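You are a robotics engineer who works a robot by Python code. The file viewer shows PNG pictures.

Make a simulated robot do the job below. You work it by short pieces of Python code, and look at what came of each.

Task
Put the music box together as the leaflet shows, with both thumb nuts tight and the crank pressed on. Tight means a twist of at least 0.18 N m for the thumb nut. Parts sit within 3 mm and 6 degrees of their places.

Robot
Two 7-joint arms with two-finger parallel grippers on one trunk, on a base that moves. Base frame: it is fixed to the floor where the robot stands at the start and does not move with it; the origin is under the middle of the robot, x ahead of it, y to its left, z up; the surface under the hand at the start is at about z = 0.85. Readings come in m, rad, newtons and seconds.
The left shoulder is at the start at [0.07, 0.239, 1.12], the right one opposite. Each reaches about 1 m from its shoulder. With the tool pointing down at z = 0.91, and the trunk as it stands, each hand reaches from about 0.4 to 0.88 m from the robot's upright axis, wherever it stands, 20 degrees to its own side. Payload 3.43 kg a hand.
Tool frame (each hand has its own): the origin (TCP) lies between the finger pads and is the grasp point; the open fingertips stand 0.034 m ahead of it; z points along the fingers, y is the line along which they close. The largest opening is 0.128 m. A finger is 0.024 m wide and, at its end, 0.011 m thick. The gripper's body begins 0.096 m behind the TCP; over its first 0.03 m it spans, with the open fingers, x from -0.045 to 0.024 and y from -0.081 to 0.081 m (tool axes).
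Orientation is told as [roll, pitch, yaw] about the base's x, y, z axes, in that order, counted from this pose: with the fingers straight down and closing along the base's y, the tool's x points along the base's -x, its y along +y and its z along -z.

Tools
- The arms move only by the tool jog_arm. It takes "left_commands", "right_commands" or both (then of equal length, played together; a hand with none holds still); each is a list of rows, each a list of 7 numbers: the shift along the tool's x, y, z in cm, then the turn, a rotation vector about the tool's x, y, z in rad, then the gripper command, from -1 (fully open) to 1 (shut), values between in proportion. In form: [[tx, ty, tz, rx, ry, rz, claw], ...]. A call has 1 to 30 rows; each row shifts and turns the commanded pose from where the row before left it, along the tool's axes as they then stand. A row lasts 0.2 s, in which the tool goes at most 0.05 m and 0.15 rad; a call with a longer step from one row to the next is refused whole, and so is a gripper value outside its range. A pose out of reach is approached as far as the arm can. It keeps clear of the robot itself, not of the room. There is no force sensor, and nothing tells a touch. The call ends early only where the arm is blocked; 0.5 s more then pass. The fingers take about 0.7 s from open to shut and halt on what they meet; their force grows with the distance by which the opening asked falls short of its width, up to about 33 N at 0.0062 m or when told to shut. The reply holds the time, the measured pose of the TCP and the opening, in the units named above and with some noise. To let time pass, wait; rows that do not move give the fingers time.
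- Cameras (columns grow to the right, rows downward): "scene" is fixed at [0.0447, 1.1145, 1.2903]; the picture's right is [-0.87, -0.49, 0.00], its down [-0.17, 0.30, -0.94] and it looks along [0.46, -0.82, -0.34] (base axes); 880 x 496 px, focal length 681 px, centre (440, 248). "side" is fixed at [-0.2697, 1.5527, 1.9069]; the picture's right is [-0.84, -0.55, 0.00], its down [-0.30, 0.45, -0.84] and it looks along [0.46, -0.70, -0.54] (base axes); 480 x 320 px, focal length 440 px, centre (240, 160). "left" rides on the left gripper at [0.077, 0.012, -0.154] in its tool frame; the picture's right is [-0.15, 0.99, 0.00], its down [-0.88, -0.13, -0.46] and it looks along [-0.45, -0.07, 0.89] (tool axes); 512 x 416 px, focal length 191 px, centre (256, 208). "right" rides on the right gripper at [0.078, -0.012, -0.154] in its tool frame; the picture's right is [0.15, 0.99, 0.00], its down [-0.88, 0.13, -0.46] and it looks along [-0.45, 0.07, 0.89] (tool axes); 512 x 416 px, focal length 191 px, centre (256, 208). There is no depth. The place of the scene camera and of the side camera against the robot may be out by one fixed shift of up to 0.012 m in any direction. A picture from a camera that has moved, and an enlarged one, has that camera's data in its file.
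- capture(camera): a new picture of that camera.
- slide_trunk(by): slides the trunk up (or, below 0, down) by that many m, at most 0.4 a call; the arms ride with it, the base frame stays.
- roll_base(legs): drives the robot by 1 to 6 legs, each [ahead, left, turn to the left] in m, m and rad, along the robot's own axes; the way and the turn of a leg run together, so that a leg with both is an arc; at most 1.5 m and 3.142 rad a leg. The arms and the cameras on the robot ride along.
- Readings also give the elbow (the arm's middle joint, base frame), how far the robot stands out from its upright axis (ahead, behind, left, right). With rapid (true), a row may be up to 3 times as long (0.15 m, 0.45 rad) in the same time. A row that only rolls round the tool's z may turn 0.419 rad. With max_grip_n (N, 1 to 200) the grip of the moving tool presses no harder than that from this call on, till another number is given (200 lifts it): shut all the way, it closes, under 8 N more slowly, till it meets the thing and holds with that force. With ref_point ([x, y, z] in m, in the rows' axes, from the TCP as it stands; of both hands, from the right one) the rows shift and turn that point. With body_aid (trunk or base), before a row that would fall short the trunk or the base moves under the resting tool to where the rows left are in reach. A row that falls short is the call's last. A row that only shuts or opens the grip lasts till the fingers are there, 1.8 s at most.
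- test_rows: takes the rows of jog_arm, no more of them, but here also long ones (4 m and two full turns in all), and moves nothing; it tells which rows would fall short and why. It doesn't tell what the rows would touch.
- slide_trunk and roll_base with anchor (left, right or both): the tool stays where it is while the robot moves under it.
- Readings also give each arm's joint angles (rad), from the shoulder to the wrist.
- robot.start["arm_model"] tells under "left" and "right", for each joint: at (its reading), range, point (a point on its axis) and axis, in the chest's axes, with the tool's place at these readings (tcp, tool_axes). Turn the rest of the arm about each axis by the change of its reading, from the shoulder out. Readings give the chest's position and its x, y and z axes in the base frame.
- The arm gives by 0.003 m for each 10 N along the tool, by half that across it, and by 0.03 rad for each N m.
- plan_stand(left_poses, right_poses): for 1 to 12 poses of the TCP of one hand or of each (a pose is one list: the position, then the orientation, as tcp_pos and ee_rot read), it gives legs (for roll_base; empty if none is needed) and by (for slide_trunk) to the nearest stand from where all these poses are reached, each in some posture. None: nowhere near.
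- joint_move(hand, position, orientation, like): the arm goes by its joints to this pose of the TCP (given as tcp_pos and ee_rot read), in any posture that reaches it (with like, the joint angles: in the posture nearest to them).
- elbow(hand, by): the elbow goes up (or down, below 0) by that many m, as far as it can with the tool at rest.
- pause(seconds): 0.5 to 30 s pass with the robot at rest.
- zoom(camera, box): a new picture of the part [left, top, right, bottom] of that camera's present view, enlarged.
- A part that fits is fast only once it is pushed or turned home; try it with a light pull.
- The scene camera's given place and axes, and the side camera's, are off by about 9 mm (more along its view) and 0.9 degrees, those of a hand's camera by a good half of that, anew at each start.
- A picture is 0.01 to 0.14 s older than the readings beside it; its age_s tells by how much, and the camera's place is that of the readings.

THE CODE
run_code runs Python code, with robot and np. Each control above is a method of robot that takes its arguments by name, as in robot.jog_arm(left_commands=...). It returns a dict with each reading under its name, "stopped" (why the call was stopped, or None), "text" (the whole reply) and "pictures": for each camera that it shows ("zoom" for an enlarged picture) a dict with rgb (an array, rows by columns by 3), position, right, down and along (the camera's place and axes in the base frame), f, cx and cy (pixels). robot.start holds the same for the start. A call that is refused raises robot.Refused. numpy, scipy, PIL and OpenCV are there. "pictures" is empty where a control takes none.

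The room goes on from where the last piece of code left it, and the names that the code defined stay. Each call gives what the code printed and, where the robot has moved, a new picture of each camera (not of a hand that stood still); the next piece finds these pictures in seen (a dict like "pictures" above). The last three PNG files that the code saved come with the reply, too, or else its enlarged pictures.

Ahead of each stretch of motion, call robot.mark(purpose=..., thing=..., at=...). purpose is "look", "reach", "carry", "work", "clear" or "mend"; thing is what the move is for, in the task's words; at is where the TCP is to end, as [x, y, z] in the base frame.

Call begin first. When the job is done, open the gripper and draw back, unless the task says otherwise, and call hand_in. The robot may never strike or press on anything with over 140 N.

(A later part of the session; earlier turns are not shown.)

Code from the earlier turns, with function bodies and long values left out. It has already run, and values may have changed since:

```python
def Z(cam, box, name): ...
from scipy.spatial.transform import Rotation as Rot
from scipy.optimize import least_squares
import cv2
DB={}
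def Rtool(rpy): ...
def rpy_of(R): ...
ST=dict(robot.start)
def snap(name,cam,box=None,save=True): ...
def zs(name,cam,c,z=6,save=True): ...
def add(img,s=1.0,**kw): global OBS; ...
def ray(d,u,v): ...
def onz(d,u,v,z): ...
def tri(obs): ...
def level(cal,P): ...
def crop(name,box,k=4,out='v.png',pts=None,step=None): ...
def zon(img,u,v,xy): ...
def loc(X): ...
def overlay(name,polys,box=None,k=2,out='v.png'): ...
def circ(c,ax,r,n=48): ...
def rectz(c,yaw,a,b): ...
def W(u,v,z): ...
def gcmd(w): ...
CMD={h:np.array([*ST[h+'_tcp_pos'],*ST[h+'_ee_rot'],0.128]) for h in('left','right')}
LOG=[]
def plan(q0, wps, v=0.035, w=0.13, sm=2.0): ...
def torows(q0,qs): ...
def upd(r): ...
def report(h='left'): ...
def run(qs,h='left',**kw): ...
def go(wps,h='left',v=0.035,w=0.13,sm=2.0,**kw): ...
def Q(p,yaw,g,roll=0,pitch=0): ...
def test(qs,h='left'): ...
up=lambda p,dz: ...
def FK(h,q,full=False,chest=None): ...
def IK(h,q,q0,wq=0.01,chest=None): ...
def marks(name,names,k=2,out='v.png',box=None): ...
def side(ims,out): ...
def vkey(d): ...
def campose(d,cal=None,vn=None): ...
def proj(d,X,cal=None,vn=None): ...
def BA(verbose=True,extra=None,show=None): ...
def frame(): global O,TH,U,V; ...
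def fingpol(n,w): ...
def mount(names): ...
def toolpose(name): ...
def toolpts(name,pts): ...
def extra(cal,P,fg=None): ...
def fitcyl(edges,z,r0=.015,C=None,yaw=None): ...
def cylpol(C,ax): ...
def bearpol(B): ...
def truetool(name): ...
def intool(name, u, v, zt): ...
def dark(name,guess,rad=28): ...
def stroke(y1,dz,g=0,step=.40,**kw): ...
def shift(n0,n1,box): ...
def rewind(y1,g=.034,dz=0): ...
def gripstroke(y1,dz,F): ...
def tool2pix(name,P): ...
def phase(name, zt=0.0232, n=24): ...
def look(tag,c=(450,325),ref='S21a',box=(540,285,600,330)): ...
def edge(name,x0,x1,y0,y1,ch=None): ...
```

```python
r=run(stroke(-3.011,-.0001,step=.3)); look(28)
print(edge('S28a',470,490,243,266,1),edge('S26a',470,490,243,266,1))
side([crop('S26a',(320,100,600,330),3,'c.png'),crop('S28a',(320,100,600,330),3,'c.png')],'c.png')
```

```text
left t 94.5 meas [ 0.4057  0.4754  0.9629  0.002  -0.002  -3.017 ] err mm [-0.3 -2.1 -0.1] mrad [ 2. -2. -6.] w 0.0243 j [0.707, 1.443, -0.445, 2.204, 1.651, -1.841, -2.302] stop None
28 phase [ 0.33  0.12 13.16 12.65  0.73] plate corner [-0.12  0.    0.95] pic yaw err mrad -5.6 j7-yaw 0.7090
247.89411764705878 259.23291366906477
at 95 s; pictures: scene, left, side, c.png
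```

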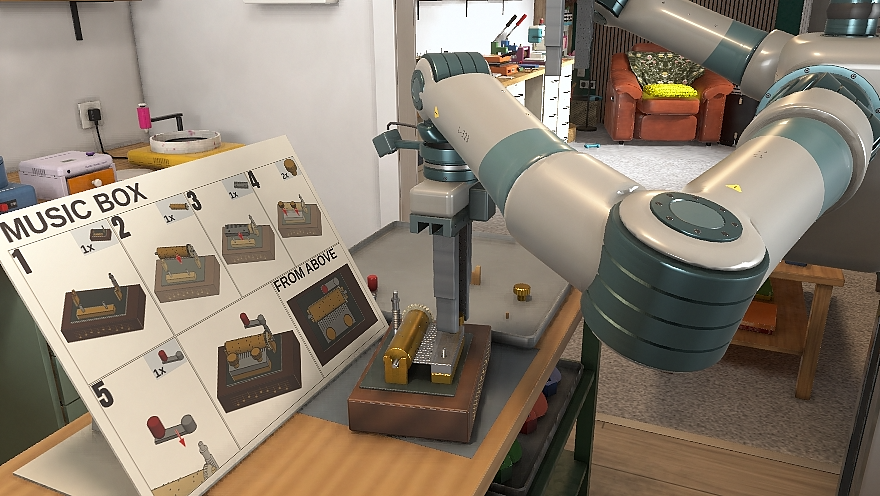

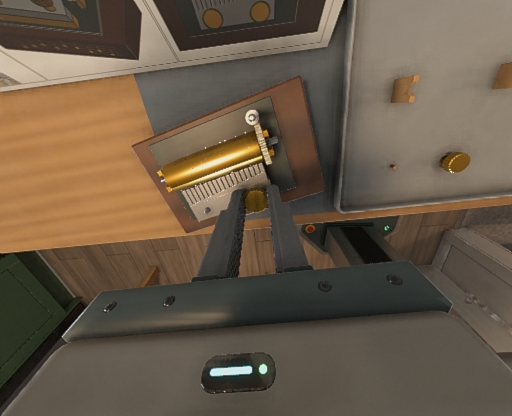

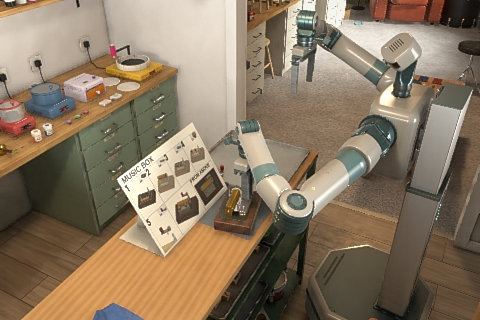

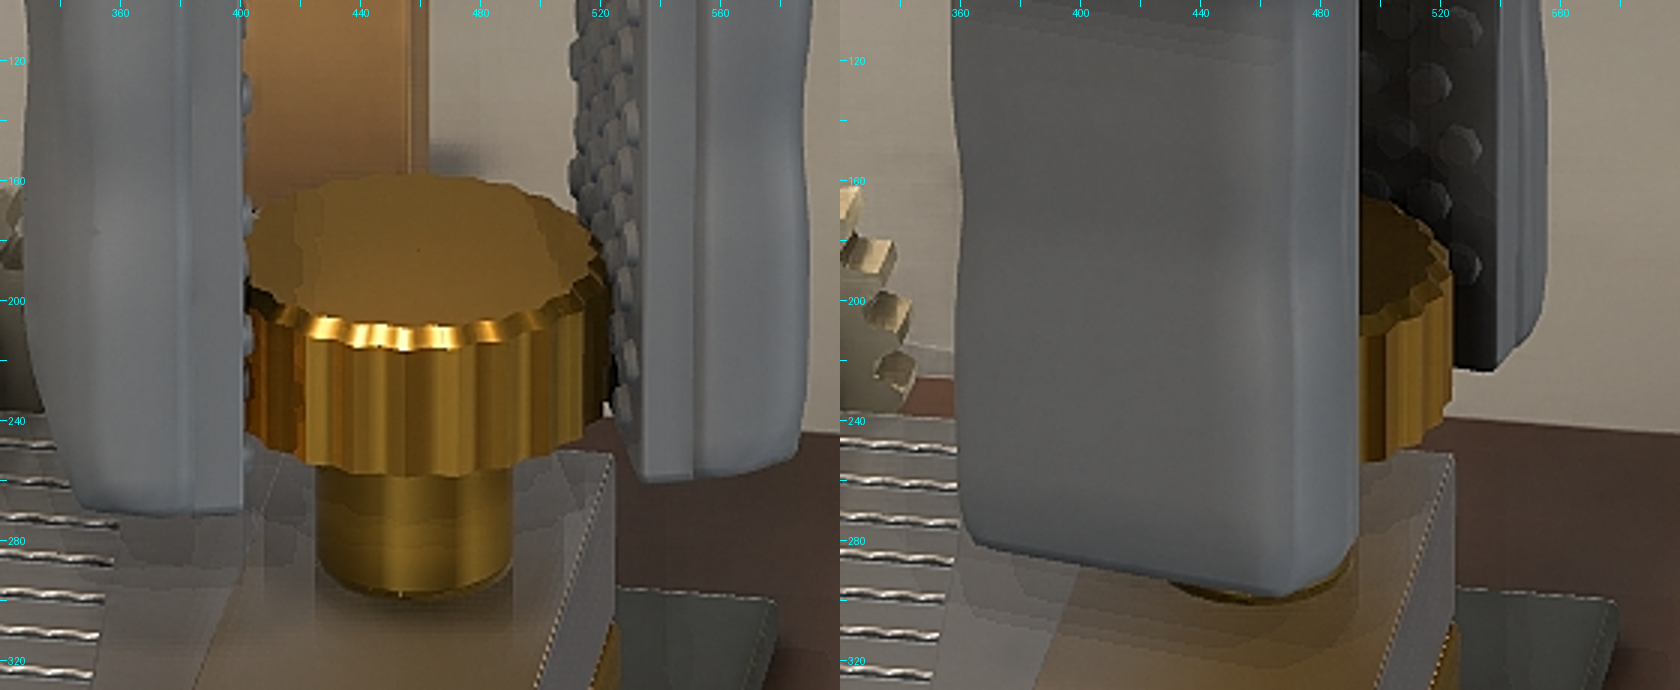

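```python
r=run(stroke(-3.62,-.0001,step=.25)); look(29)
print(edge('S29a',448,466,243,266,1), 'hand view vs same pose earlier',shift('L24a','L29a',(20,0,200,90)))
side([crop('S24a',(320,100,600,330),3,'c.png'),crop('S29a',(320,100,600,330),3,'c.png')],'c.png')
```

```text
left t 95.9 meas [ 0.4059  0.4754  0.9629  0.001  -0.006   2.666 ] err mm [-0.1 -2.1 -0. ] mrad [ 1.  -6.   2.8] w 0.0243 j [0.705, 1.435, -0.436, 2.206, 1.649, -1.857, -2.897] stop None
29 phase [ 0.07  0.19 12.75 12.81  0.84] plate corner [-0.14  0.    0.95] pic yaw err mrad 3.6 j7-yaw 0.7230
260.3471275559883 hand view vs same pose earlier [-15.35  21.29   0.91]
at 96 s; pictures: scene, left, side, c.png
```

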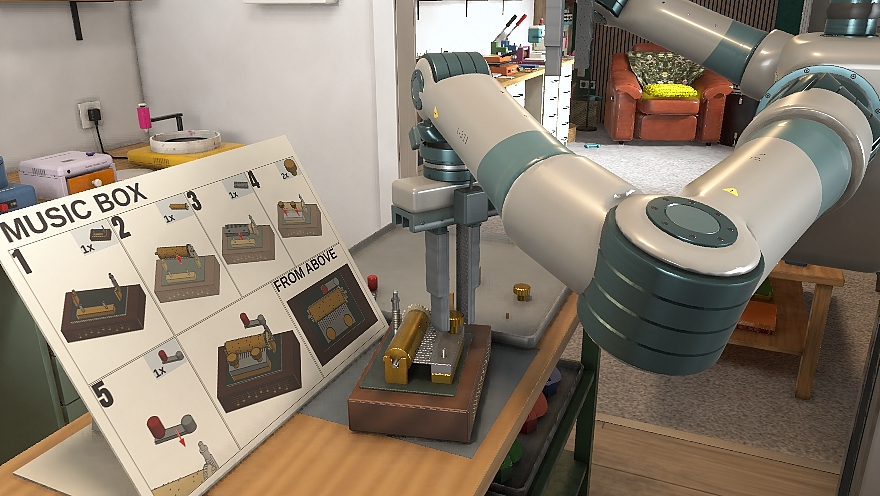

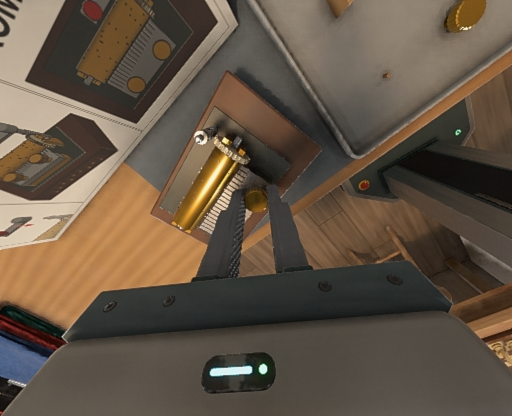

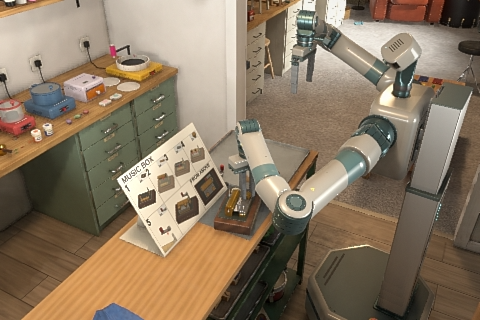

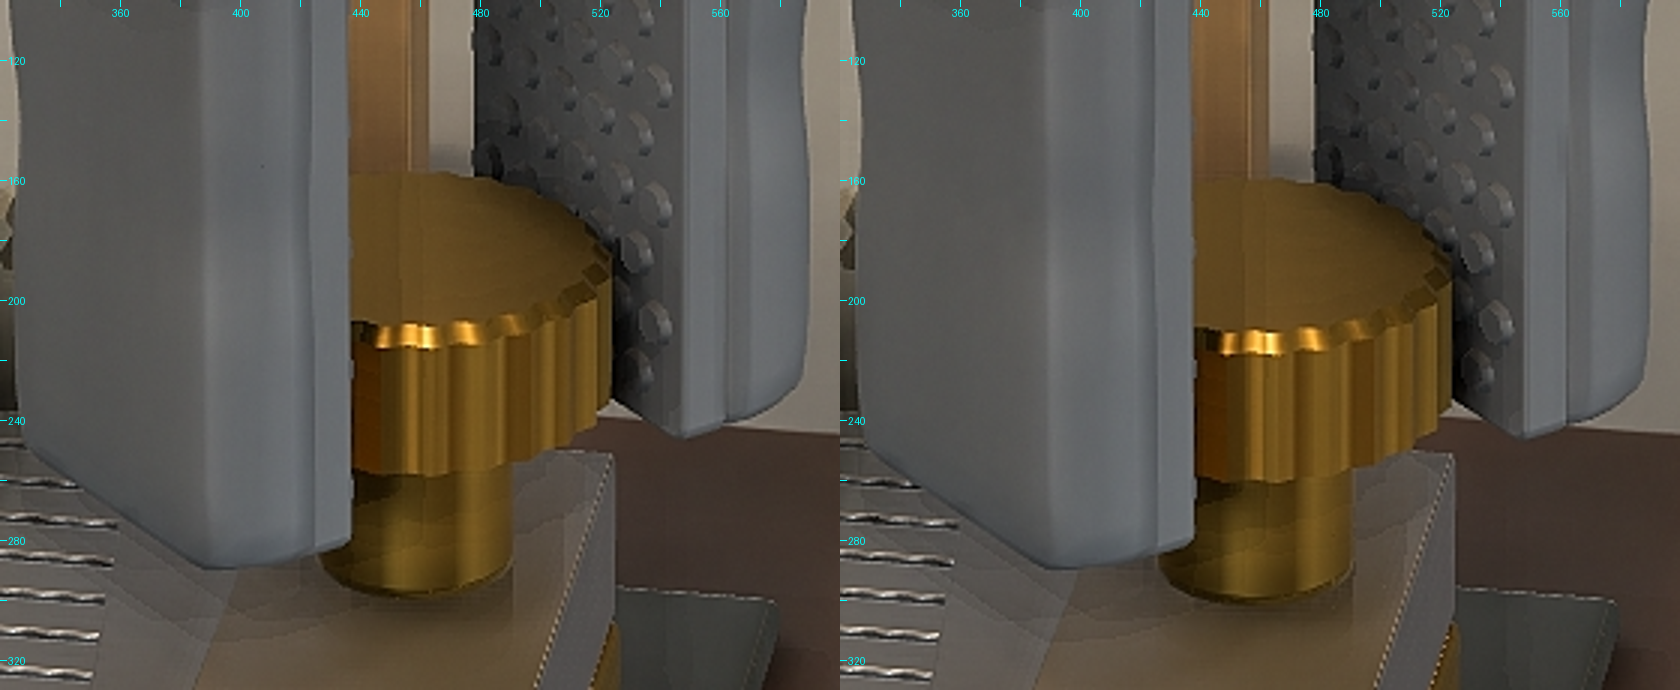

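```python
def refs(tag,cs):
    for i,c in enumerate(cs): zs('Y%s_%d'%(tag,i),'left',c,save=False)
def spring(t0,t1,cs):
    # tool rotation/shift between two sets of zoomed hand pictures of the table-height scene
    A=[];b=[]
    for i,c in enumerate(cs):
        n0,n1='Y%s_%d'%(t0,i),'Y%s_%d'%(t1,i)
        g0=cv2.cvtColor(DB[n0]['rgb'],cv2.COLOR_RGB2GRAY); g1=cv2.cvtColor(DB[n1]['rgb'],cv2.COLOR_RGB2GRAY)
        p0=cv2.goodFeaturesToTrack(g0,60,.05,12); p1,st,_=cv2.calcOpticalFlowPyrLK(g0,g1,p0,None,winSize=(31,31),maxLevel=3)
        d=(p1-p0)[st[:,0]==1,0]; p=p0[st[:,0]==1,0]; med=np.median(d,0); ok=np.linalg.norm(d-med,axis=1)<2.5
        print('  patch',c,'flow',np.round(med,2),ok.sum())
        for (u,v),(du,dv) in zip(p[ok],d[ok]):
            X0=intool(n0,u,v,.09);X1=intool(n0,u+du,v+dv,.09); A+=[[1,0,-X0[1]],[0,1,X0[0]]]; b+=list((X1-X0)[:2])
    x=np.linalg.lstsq(np.array(A),np.array(b),rcond=None)[0]
    print('scene moved in tool: %.2f %.2f mm, tool turned clockwise by %.2f mrad -> %.2f N m'%(x[0]*1e3,x[1]*1e3,-x[2]*1e3,-x[2]/.03)); return x
cs=[(100,60),(60,170),(425,45),(210,150)]
refs('a',cs); j0=np.array(ST['left_joint angles'])
q=CMD['left'].copy(); q[6]=.034; r=run([q]); refs('b',cs); print(np.array(ST['left_joint angles'])-j0)
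x=spring('a','b',cs); look(30)
```

```text
left t 96.6 meas [ 0.4056  0.477   0.9624  0.001  -0.006   2.666 ] err mm [-0.4 -0.5 -0.5] mrad [ 1.  -6.   2.8] w 0.0342 j [0.705, 1.436, -0.435, 2.203, 1.651, -1.857, -2.901] stop None
[ 0.     0.001  0.001 -0.003  0.002  0.    -0.004]
  patch (100, 60) flow [6.37 3.59] 57
  patch (60, 170) flow [8.03 1.96] 58
  patch (425, 45) flow [-4.65  1.56] 9
  patch (210, 150) flow [ 3.79 -0.03] 59
scene moved in tool: -0.24 1.09 mm, tool turned clockwise by 1.56 mrad -> 0.05 N m
30 phase [ 0.27  0.77 12.69 12.75  0.81] plate corner [-0.12  0.    0.95] pic yaw err mrad 0.9 j7-yaw 0.7190
at 97 s; pictures: scene, left, side, 198_zoom.png, 199_zoom.png, 200_zoom.png
```

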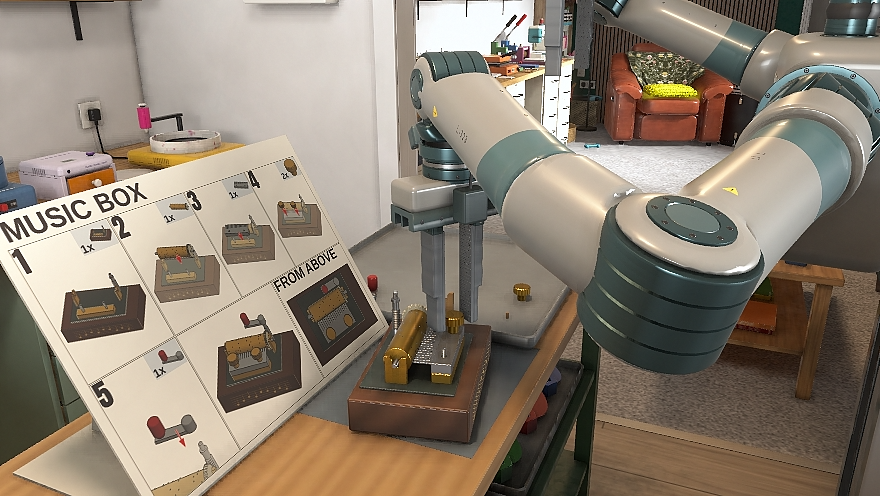

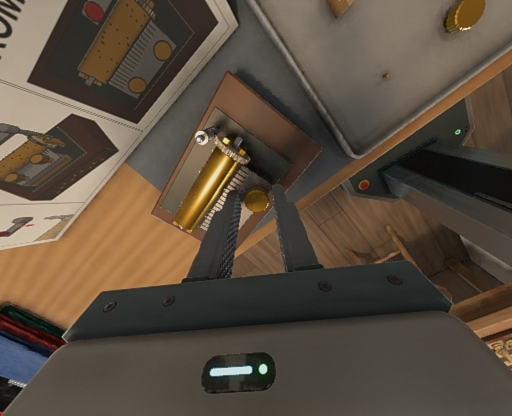

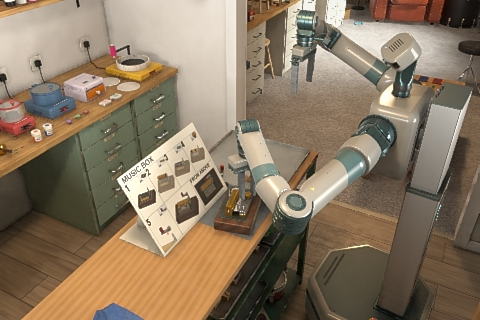

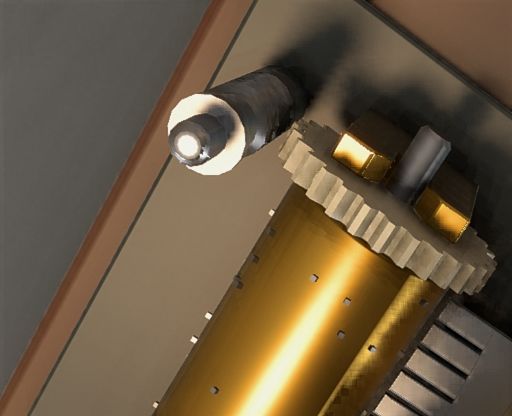

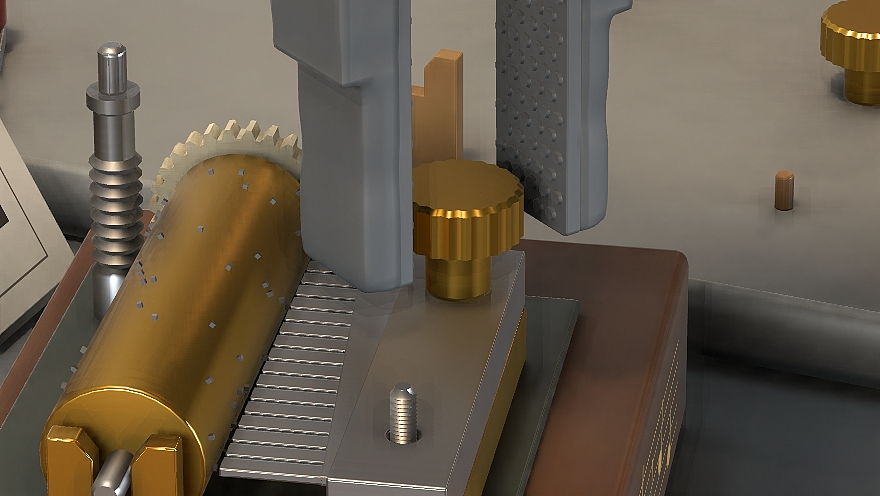

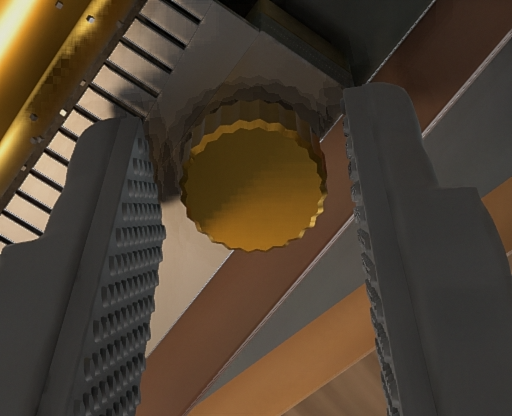

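```python
LP=np.array([[.5532,.3882,.851],[.6998,.4031,1.116],[.5086,.8172,.8597]]); Ln=np.cross(LP[1]-LP[0],LP[2]-LP[0]); Ln/=np.linalg.norm(Ln)
def scenept(name,u,v):
    c,r_=ray(name,u,v); X=c+r_*(.853-c[2])/r_[2]
    l=loc(c+r_*(.91-c[2])/r_[2])
    if -.03<l[0]<.09 and abs(l[1])<.085: return c+r_*(.915-c[2])/r_[2]
    if X[0]<.33: return c+r_*(0-c[2])/r_[2]
    t=((LP[0]-c)@Ln)/(r_@Ln); Y=c+r_*t
    if t>0 and Y[2]>.853 and Y[1]>.39 and Y[2]<1.12: return Y
    return X
def spring(t0,t1,cs):
    Xs=[];ob=[];nm=[]
    for i,c in enumerate(cs):
        n0,n1='Y%s_%d'%(t0,i),'Y%s_%d'%(t1,i)
        g0=cv2.cvtColor(DB[n0]['rgb'],cv2.COLOR_RGB2GRAY); g1=cv2.cvtColor(DB[n1]['rgb'],cv2.COLOR_RGB2GRAY)
        p0=cv2.goodFeaturesToTrack(g0,40,.05,12); p1,st,_=cv2.calcOpticalFlowPyrLK(g0,g1,p0,None,winSize=(31,31),maxLevel=3)
        d=(p1-p0)[st[:,0]==1,0]; p=p0[st[:,0]==1,0]; ok=np.linalg.norm(d-np.median(d,0),axis=1)<4
        pt,Rt=toolpose(n0)
        for (u,v),(du,dv) in zip(p[ok],d[ok]): Xs.append(Rt.T@(scenept(n0,u,v)-pt)); ob.append((du,dv)); nm.append(n0)
    Xs=np.array(Xs);ob=np.array(ob)
    def f(x):
        Y=Rot.from_rotvec(x[3:]*1e-3).inv().apply(Xs-x[:3]*1e-3); return (np.stack(tool2pix(nm[0],Y),1)-np.stack(tool2pix(nm[0],Xs),1)-ob).ravel()
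    s=least_squares(f,np.zeros(6),loss='soft_l1',f_scale=.3)
    print('tool moved',np.round(s.x[:3],2),'mm; turned',np.round(s.x[3:],2),'mrad (z = clockwise); med res %.2f n %d'%(np.median(np.abs(s.fun)),len(Xs))); return s.x
x=spring('a','b',cs)
r=run(stroke(-2.0,0,g=.034))
look(31); print(ST['left_joint angles'])
q=CMD['left'].copy(); q[6]=0; q1=q.copy(); q1[2]-=.0015
r=run(np.vstack([[q,q1],stroke(-2.2,0,step=.1)-[0,0,.0015,0,0,0,0]]),max_grip_n=15); look(32)
crop('S32a',(320,100,600,330),2,'c.png')
```

```text
tool moved [ 0.26 -0.6  -0.95] mm; turned [-1.54 -0.75  1.28] mrad (z = clockwise); med res 0.09 n 129
left t 98.3 meas [ 0.4059  0.4772  0.9637  0.001  -0.002  -2.    ] err mm [-0.1 -0.3  0.8] mrad [ 1. -2.  0.] w 0.0342 j [0.716, 1.445, -0.45, 2.206, 1.651, -1.84, -1.283] stop None
31 phase [ 0.19 -0.6   0.65 12.8   0.74] plate corner [-0.04  0.03  0.79] pic yaw err mrad 2.3 j7-yaw 0.7170
[0.716, 1.445, -0.45, 2.206, 1.651, -1.84, -1.283]
left t 100.6 meas [ 0.4049  0.4774  0.9627  0.     -0.005  -2.2   ] err mm [-1.1 -0.1  1.3] mrad [ 0. -5.  0.] w 0.0241 j [0.71, 1.445, -0.449, 2.203, 1.651, -1.84, -1.485] stop None
32 phase [-0.34  0.12  0.59 12.83  0.74] plate corner [-0.12  0.    0.95] pic yaw err mrad 1.0 j7-yaw 0.7150
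at 101 s; pictures: scene, left, side, c.png
```

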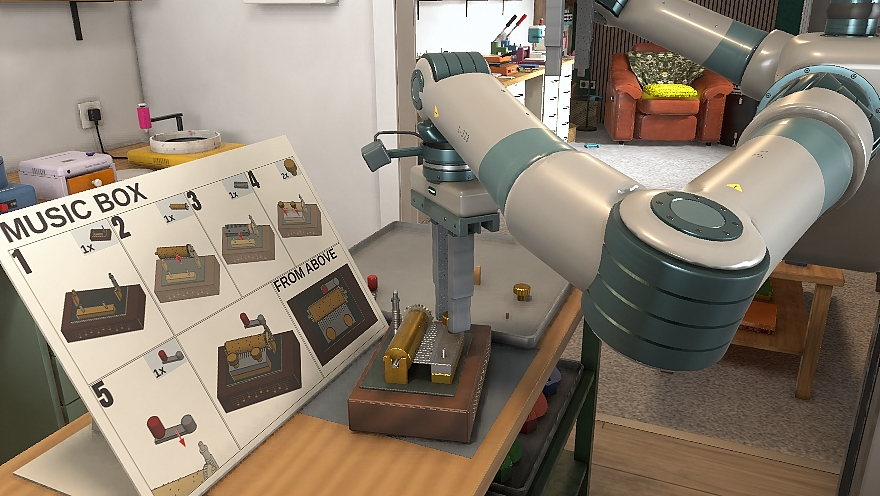

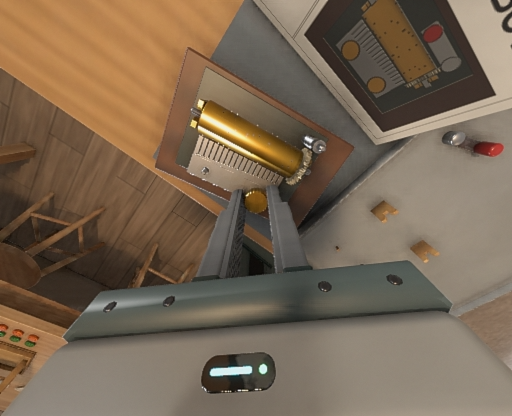

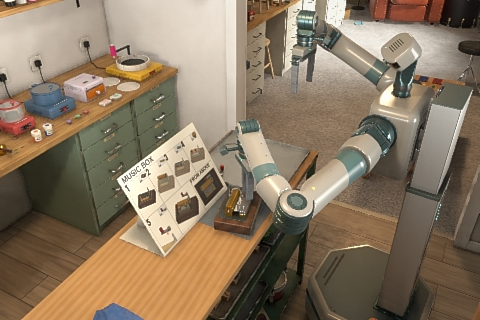

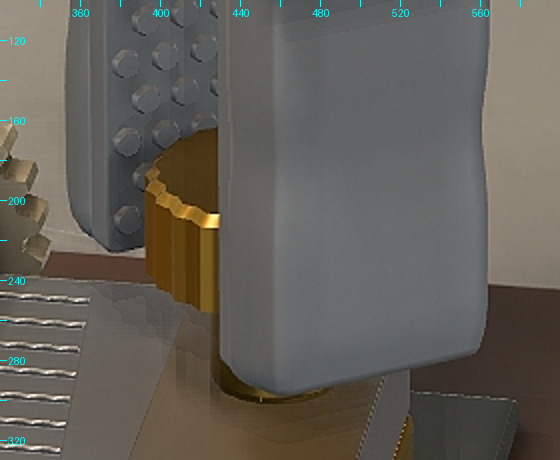

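```python
def yawerr():
    h='left'; f=rpy_of(FK(h,ST['left_joint angles'])[1])[2]; w=lambda a:(a-CMD[h][5]+np.pi)%(2*np.pi)-np.pi
    return w(ST['left_ee_rot'][2])*1e3,w(f)*1e3
for h,c,s in LOG[-22:]:
    f=rpy_of(FK('left',s['left_joint angles'],chest=np.array(s['chest position']))[1])[2]; w=lambda a:(a-c[5]+np.pi)%(2*np.pi)-np.pi
    print('t %.1f yaw %.2f g %.3f  read %.1f  fk %.1f'%(s['clock'],c[5],c[6],w(s['left_ee_rot'][2])*1e3,w(f)*1e3))
r=run(stroke(-2.5,0,step=.15)); look(33); print(yawerr())
crop('S33a',(320,100,600,330),2,'c.png')
```

```text
t 46.1 yaw -0.30 g 0.000  read 1.0  fk -0.1
t 50.6 yaw 2.12 g 0.000  read -1.0  fk -3.3
t 51.8 yaw 2.12 g 0.000  read -3.0  fk -3.4
t 55.8 yaw -3.55 g 0.000  read 2.8  fk 1.9
t 60.1 yaw 2.12 g 0.034  read 1.0  fk -0.3
t 60.8 yaw 2.12 g 0.000  read 2.0  fk -0.4
t 63.2 yaw -1.02 g 0.000  read -0.4  fk -1.7
t 65.4 yaw -3.55 g 0.000  read -4.2  fk -4.0
t 69.7 yaw 2.12 g 0.034  read -2.0  fk -1.3
t 74.5 yaw -3.55 g 0.000  read -2.2  fk -2.2
t 78.9 yaw 2.12 g 0.034  read 1.0  fk 0.7
t 83.2 yaw -2.60 g 0.000  read -1.0  fk 0.7
t 84.3 yaw -2.99 g 0.000  read -5.0  fk -1.5
t 85.6 yaw -3.62 g 0.000  read -2.2  fk -1.4
t 88.8 yaw 0.00 g 0.034  read 0.0  fk -1.1
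t 91.4 yaw -0.92 g 0.000  read 0.0  fk 0.6
t 93.0 yaw -1.83 g 0.000  read -1.0  fk -1.6
t 94.5 yaw -3.01 g 0.000  read -6.0  fk -5.7
t 95.9 yaw -3.62 g 0.000  read 2.8  fk 2.7
t 96.6 yaw -3.62 g 0.034  read 2.8  fk 1.7
t 98.3 yaw -2.00 g 0.034  read 0.0  fk 1.2
t 100.6 yaw -2.20 g 0.000  read 0.0  fk 2.2
left t 101.8 meas [ 0.405   0.4774  0.9626  0.     -0.006  -2.5   ] err mm [-1.  -0.1  1.2] mrad [ 0. -6.  0.] w 0.0241 j [0.707, 1.443, -0.443, 2.203, 1.653, -1.843, -1.785] stop None
33 phase [-0.38  0.14  0.3  12.84  0.76] plate corner [-0.13 -0.    0.95] pic yaw err mrad 1.1 j7-yaw 0.7150
(np.float64(0.0), np.float64(0.8258052707876828))
at 102 s; pictures: scene, left, side, c.png
```

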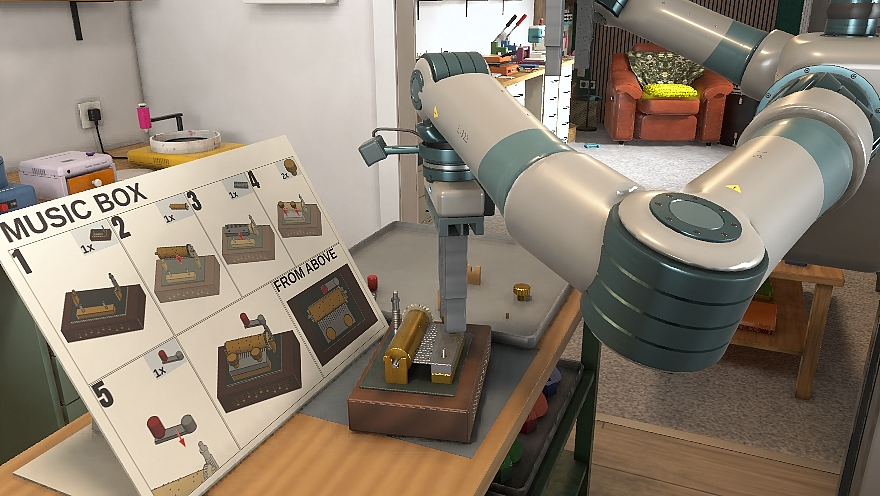

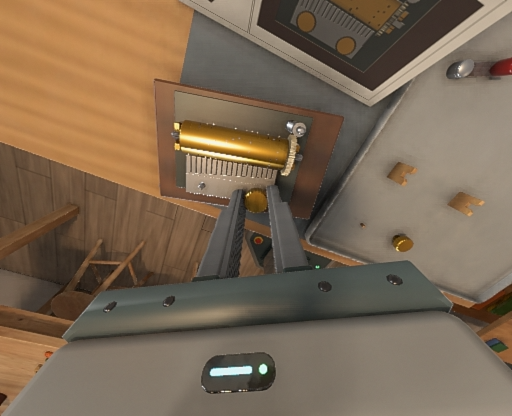

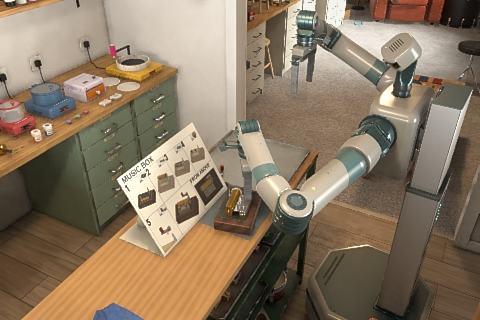

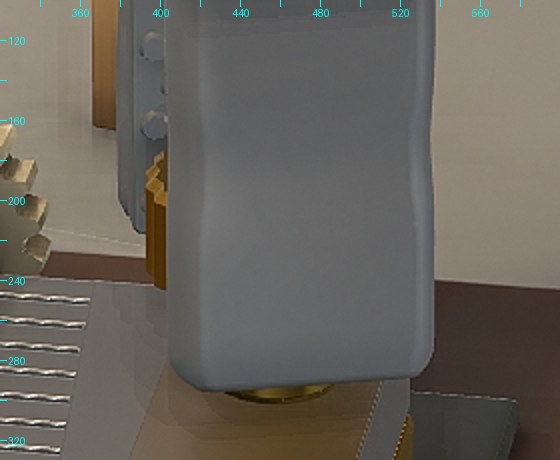

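```python
def tighten(tag0,yend,step,c=(450,325),ref='S21a',box=(540,285,600,330),lim=8):
    k=tag0; ph0=phase('L%sa'%k)[2]
    while CMD['left'][5]>yend+.02:
        r=run(stroke(max(CMD['left'][5]-step,yend),-.00004,step=.2)); k+=1; look(k,c,ref,box)
        ph=phase('L%sa'%k)[2]; dp=(ph-ph0+7.5)%15-7.5; ph0=ph; ye=np.mean(yawerr()); sh=shift(ref,'S%sa'%k,box)
        print('   slip %.2f deg, lag %.1f mrad'%(dp,ye))
        if abs(dp)>1.5 or ye>lim or np.hypot(*sh[:2])>1.5 or r['stopped']: break
    return k
k=tighten(33,-3.62,.37)
side([crop('S29a',(320,100,600,330),3,'c.png'),crop('S%sa'%k,(320,100,600,330),3,'c.png')],'c.png'); print(edge('S%sa'%k,448,466,243,266,1))
```

```text
left t 102.9 meas [ 0.4051  0.4773  0.9626  0.004  -0.003  -2.864 ] err mm [-0.9 -0.2  1.2] mrad [ 4. -3.  6.] w 0.0241 j [0.7, 1.443, -0.438, 2.203, 1.653, -1.841, -2.152] stop None
34 phase [-0.48  0.21 14.7  12.82  0.76] plate corner [-0.13  0.    0.95] pic yaw err mrad 5.9 j7-yaw 0.7180
   slip -0.60 deg, lag 5.2 mrad
left t 104.0 meas [ 0.4054  0.477   0.9625  0.002  -0.004   3.044 ] err mm [-0.6 -0.5  1.2] mrad [ 2.  -4.   0.8] w 0.0241 j [0.7, 1.436, -0.433, 2.203, 1.649, -1.852, -2.524] stop None
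35 phase [-0.71  0.27 13.22 12.86  0.76] plate corner [-0.12  0.01  0.95] pic yaw err mrad 1.6 j7-yaw 0.7160
   slip -1.48 deg, lag 0.1 mrad
left t 105.2 meas [0.406  0.4782 0.9614 0.003  0.003  2.675 ] err mm [0.  0.7 0.1] mrad [3.  3.  1.8] w 0.0241 j [0.689, 1.442, -0.426, 2.203, 1.649, -1.841, -2.897] stop None
36 phase [-0.81  0.23 12.18 12.85  0.85] plate corner [-0.13  0.    0.95] pic yaw err mrad -0.2 j7-yaw 0.7130
   slip -1.04 deg, lag 1.3 mrad
261.10592938041304
at 105 s; pictures: scene, left, side, c.png
```

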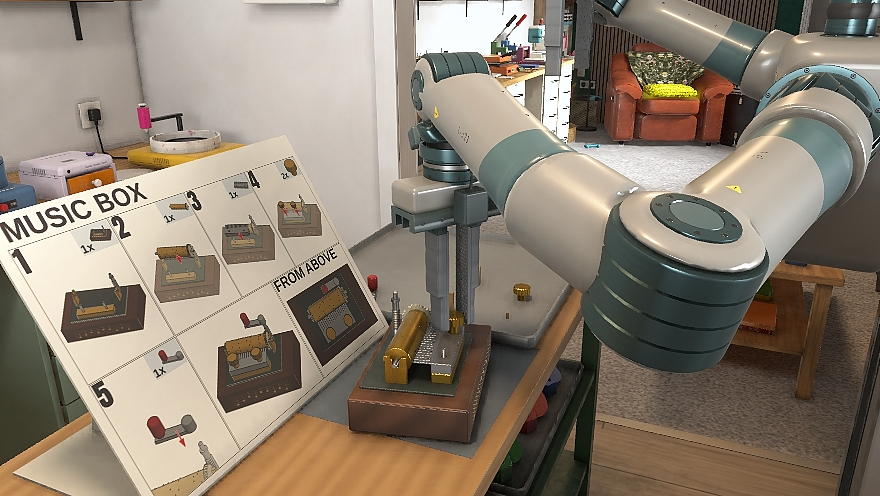

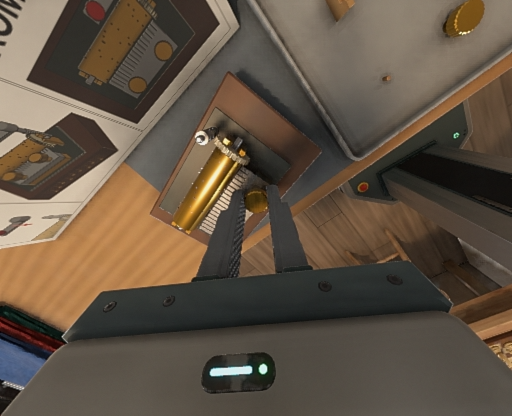

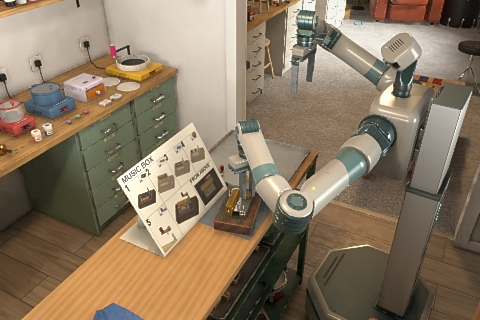

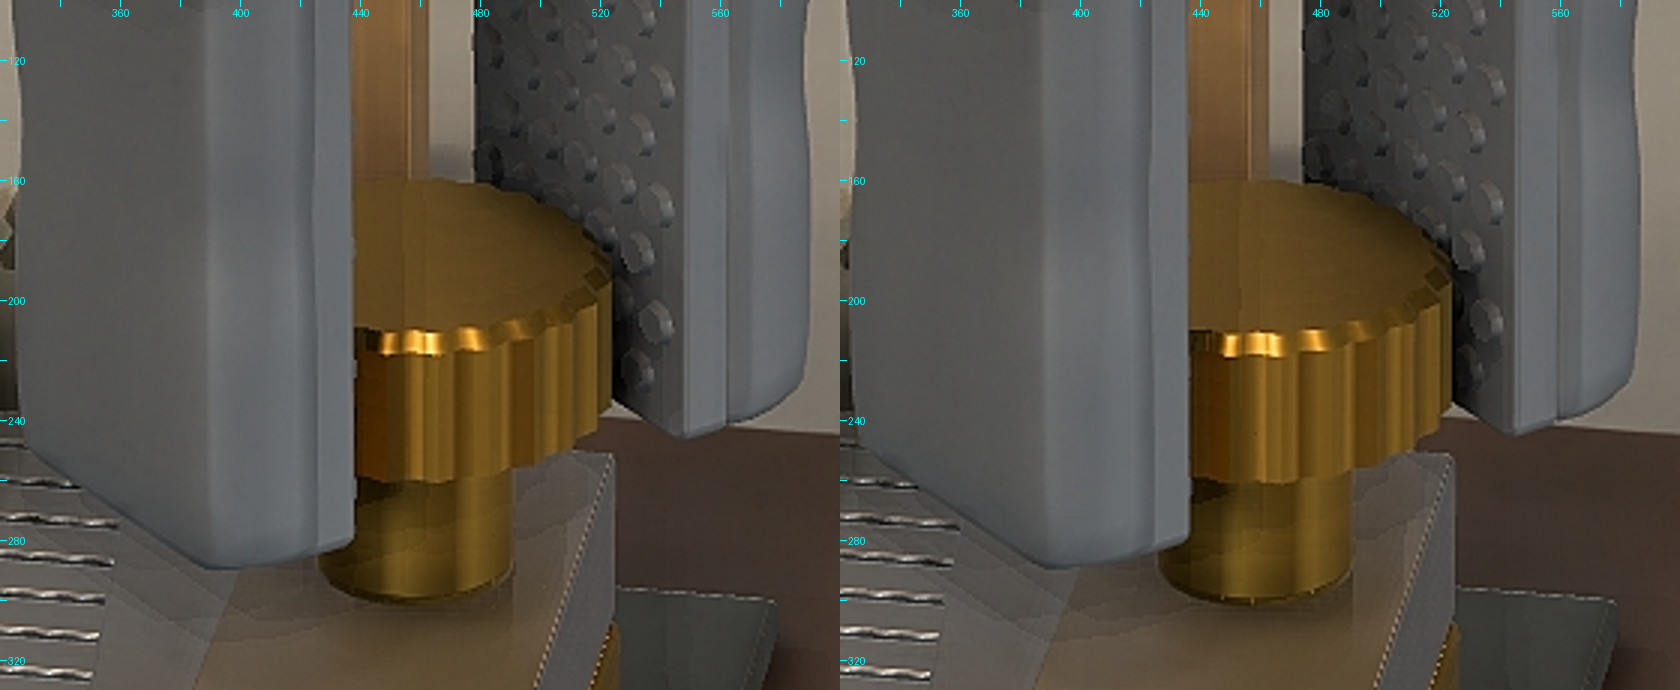

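```python
refs('a',cs); j0=np.array(ST['left_joint angles'])
q=CMD['left'].copy(); q[6]=.034; r=run([q]); refs('b',cs); print(np.array(ST['left_joint angles'])-j0)
x=spring('a','b',cs); look(37); print(yawerr())
crop('S37a',(320,100,600,330),3,'c.png')
```

```text
left t 106.0 meas [0.405  0.4781 0.9617 0.005  0.001  2.673 ] err mm [-1.   0.6  0.4] mrad [ 5.   1.  -0.2] w 0.0336 j [0.686, 1.445, -0.426, 2.204, 1.651, -1.838, -2.901] stop None
[-0.003  0.003  0.     0.001  0.002  0.003 -0.004]
tool moved [-1.01 -0.76  1.02] mm; turned [-1.12  0.15  2.85] mrad (z = clockwise); med res 0.07 n 126
37 phase [-0.28  0.84 12.19 12.92  0.81] plate corner [-0.12  0.    0.95] pic yaw err mrad -1.1 j7-yaw 0.7090
(np.float64(-0.18530717958498144), np.float64(-2.4538933863134105))
at 106 s; pictures: scene, left, side, c.png
```

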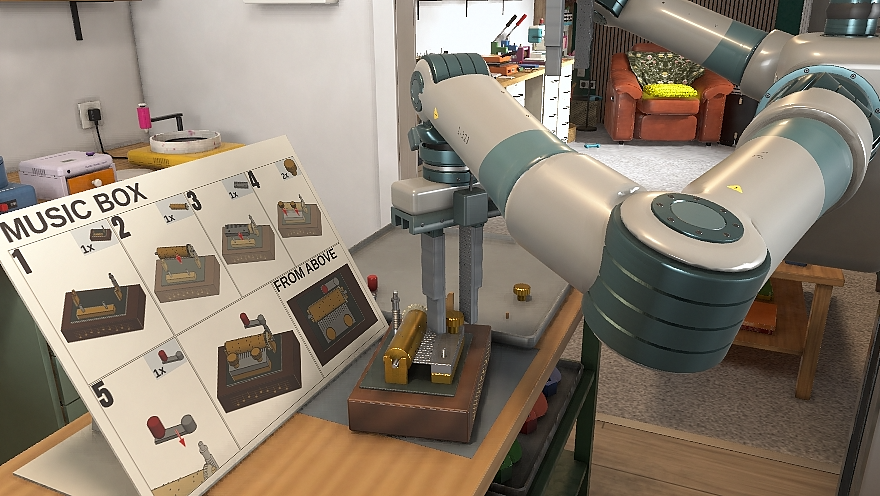

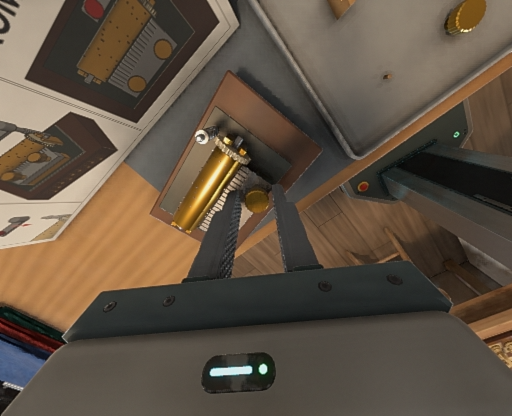

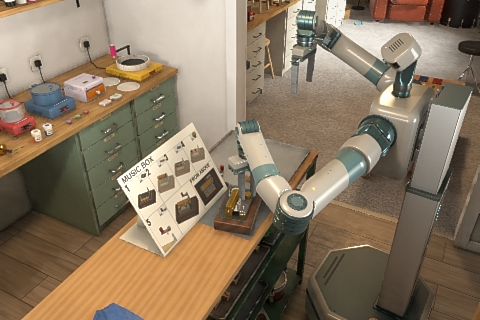

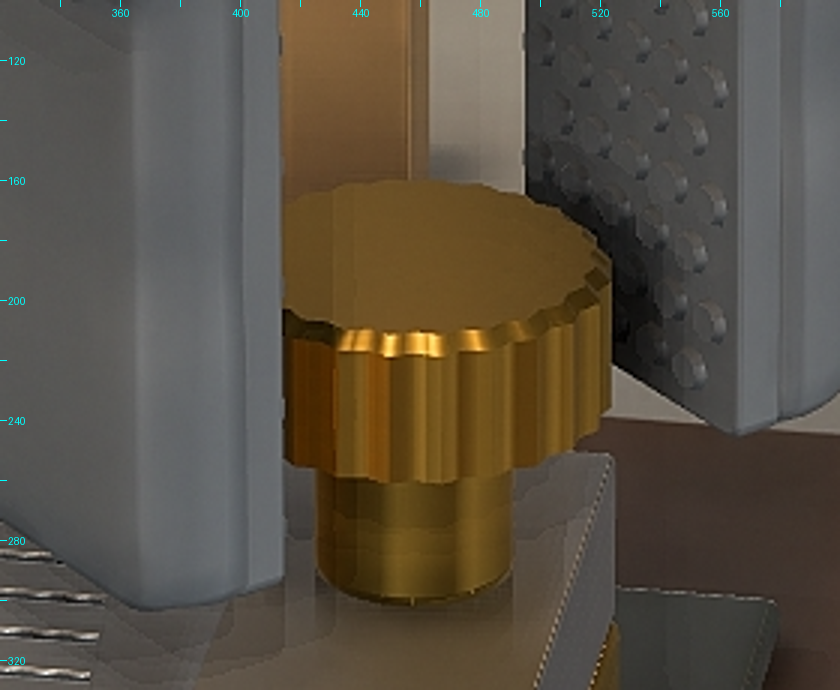

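```python
q=CMD['left'].copy(); qs=stroke(2.0,.0008,g=.034); r=run(qs); look(38)
c0=phase('L38a'); q=CMD['left'].copy(); q[6]=0; q1=q.copy(); q1[2]-=.001
r=run(np.vstack([[q],stroke(1.35,-.0012,step=.25)]),max_grip_n=16); look(39); print(yawerr())
crop('S39a',(320,100,600,330),2,'c.png')
```

```text
left t 109.7 meas [ 0.405   0.477   0.9632  0.     -0.002   2.001 ] err mm [-1.  -0.5  1.1] mrad [ 0. -2.  1.] w 0.0336 j [0.738, 1.45, -0.48, 2.206, 1.653, -1.834, 2.714] stop None
38 phase [ 0.09  0.61  3.63 11.89  1.17] plate corner [-0.13  0.    0.95] pic yaw err mrad -1.1 j7-yaw 0.7140
left t 112.2 meas [0.4052 0.4774 0.9617 0.006  0.002  1.353 ] err mm [-0.8 -0.1  0.8] mrad [6. 2. 3.] w 0.0239 j [0.73, 1.447, -0.471, 2.203, 1.653, -1.838, 2.066] stop None
39 phase [-0.32  0.09 13.1  11.94  0.97] plate corner [-0.17 -0.    0.94] pic yaw err mrad 3.1 j7-yaw 0.7160
(np.float64(3.0000000000001137), np.float64(1.9220212287853755))
at 112 s; pictures: scene, left, side, c.png
```

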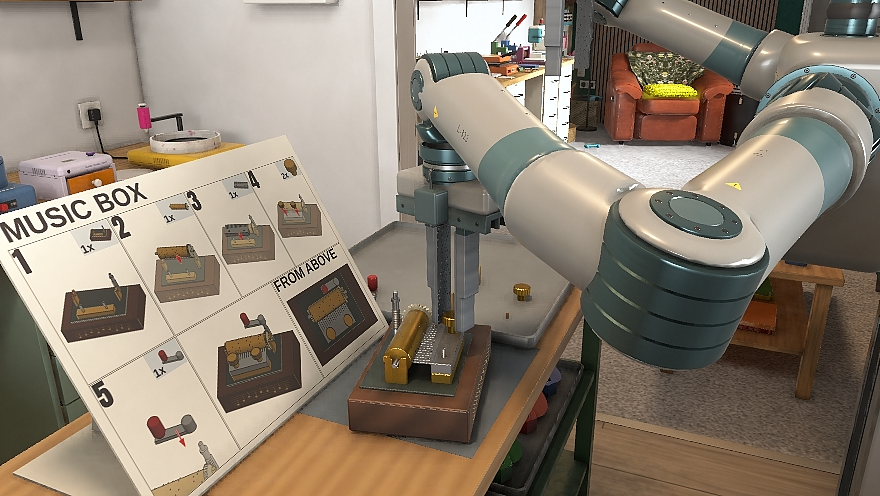

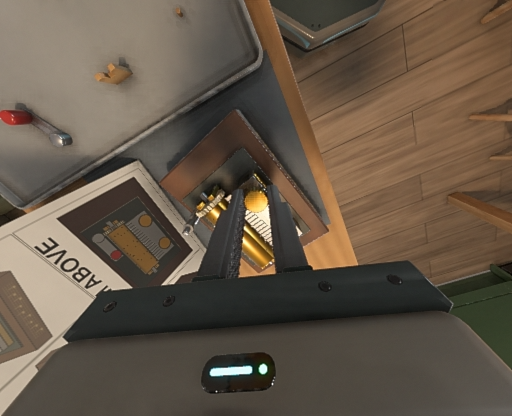

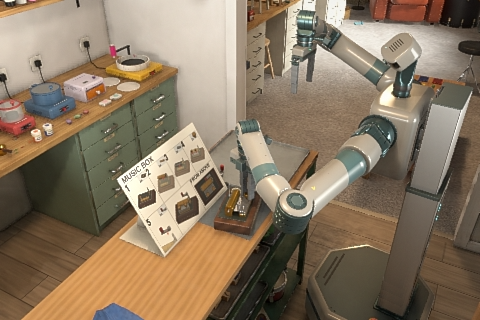

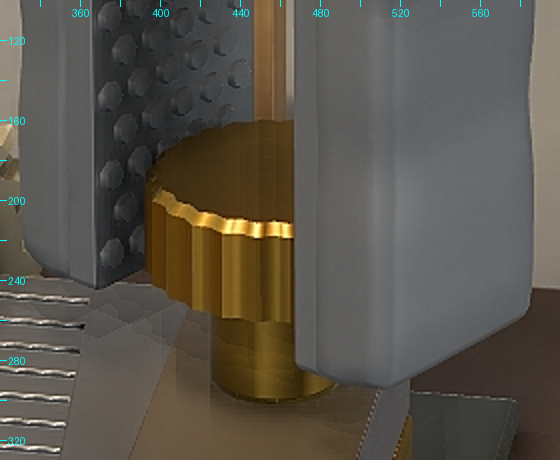

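```python
r=run(stroke(1.35-.18,0,step=.1)); look(40); print(yawerr())
side([crop(n,(380,150,480,310),4,'c.png') for n in('S38a','S39a','S40a')],'c.png')
```

```text
left t 113.3 meas [0.4053 0.4776 0.9617 0.001  0.002  1.175 ] err mm [-0.7  0.1  0.8] mrad [1. 2. 5.] w 0.024 j [0.726, 1.45, -0.468, 2.206, 1.651, -1.833, 1.89] stop None
40 phase [-0.04  0.06 11.28 11.94  1.08] plate corner [-0.17 -0.    0.94] pic yaw err mrad 7.7 j7-yaw 0.7200
(np.float64(4.999999999999893), np.float64(5.929538032474202))
at 113 s; pictures: scene, left, side, c.png
```

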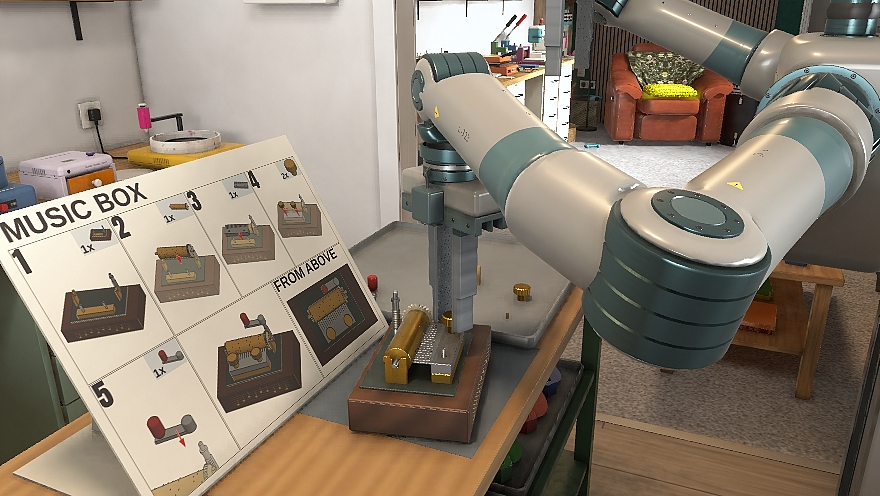

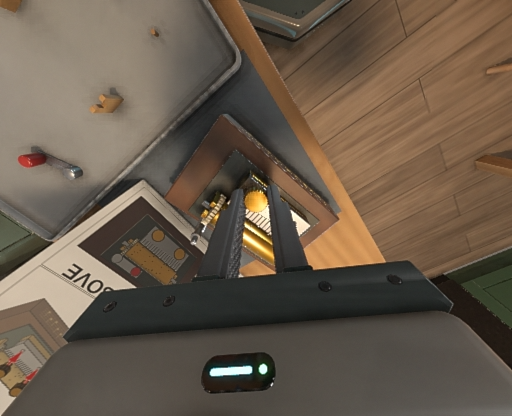

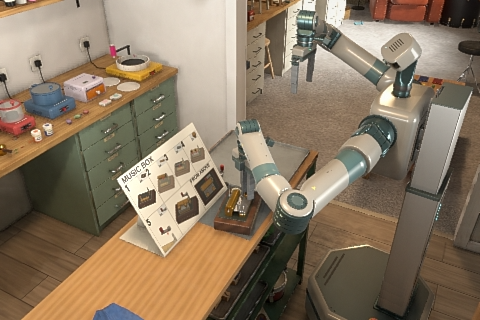

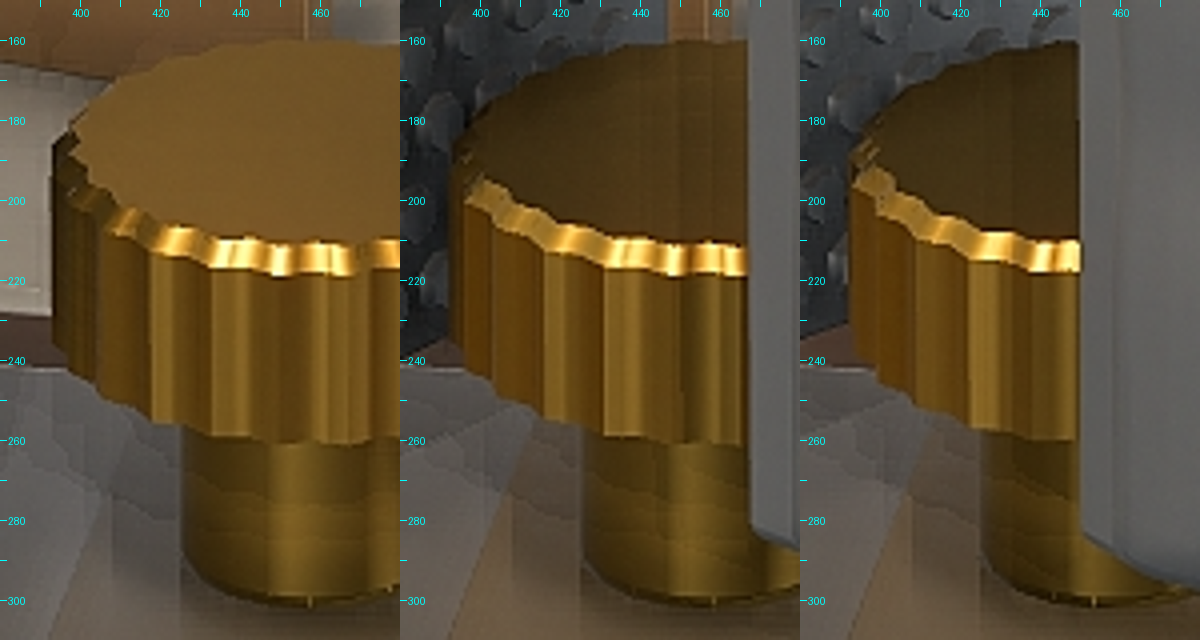

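```python
r=run(stroke(1.17-.35,-.0005,step=.15),max_grip_n=24); look(41); print(yawerr())
crop('S41a',(320,100,600,330),2,'c.png')
```

```text
left t 114.5 meas [0.4055 0.4776 0.9617 0.001  0.004  0.828 ] err mm [-0.5  0.1  1.3] mrad [1. 4. 8.] w 0.0239 j [0.721, 1.449, -0.463, 2.204, 1.653, -1.836, 1.543] stop None
41 phase [-0.03  0.05 11.13 11.95  1.11] plate corner [-0.16  0.01  0.94] pic yaw err mrad 9.0 j7-yaw 0.7230
(np.float64(8.000000000000007), np.float64(10.07204676026685))
at 115 s; pictures: scene, left, side, c.png
```

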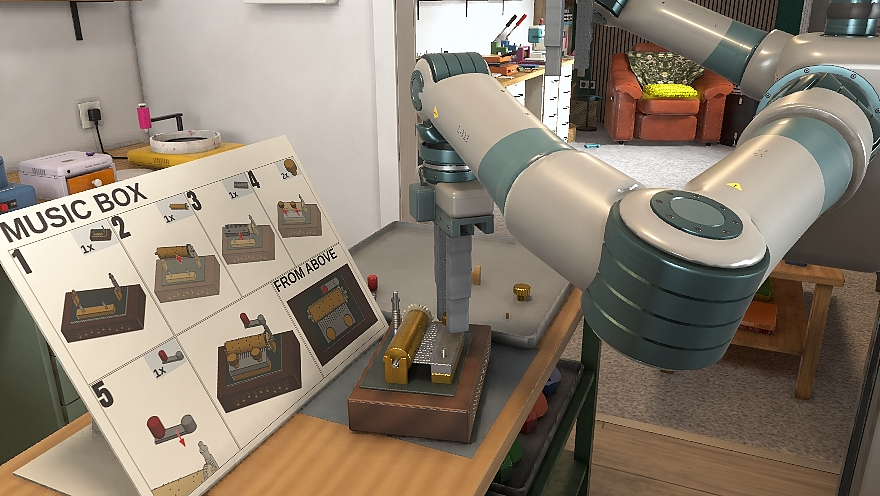

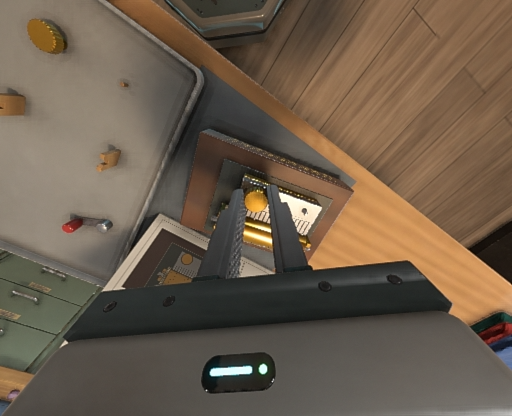

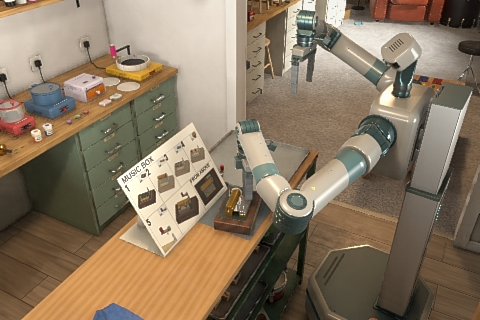

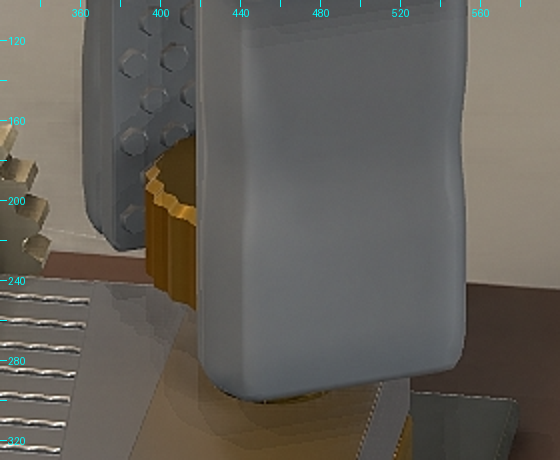

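```python
r=run(stroke(.82-.18,0,step=.1)); look(42); print(yawerr())
crop('S42a',(320,100,600,330),2,'c.png')
```

```text
left t 115.6 meas [0.4056 0.4775 0.9616 0.     0.005  0.647 ] err mm [-0.4 -0.   1.2] mrad [0. 5. 7.] w 0.0239 j [0.721, 1.445, -0.461, 2.201, 1.651, -1.84, 1.36] stop None
42 phase [-0.03  0.07 11.09 11.95  1.07] plate corner [-0.21 -0.01  0.94] pic yaw err mrad 8.6 j7-yaw 0.7200
(np.float64(7.000000000000117), np.float64(8.076398200967283))
at 116 s; pictures: scene, left, side, c.png
```

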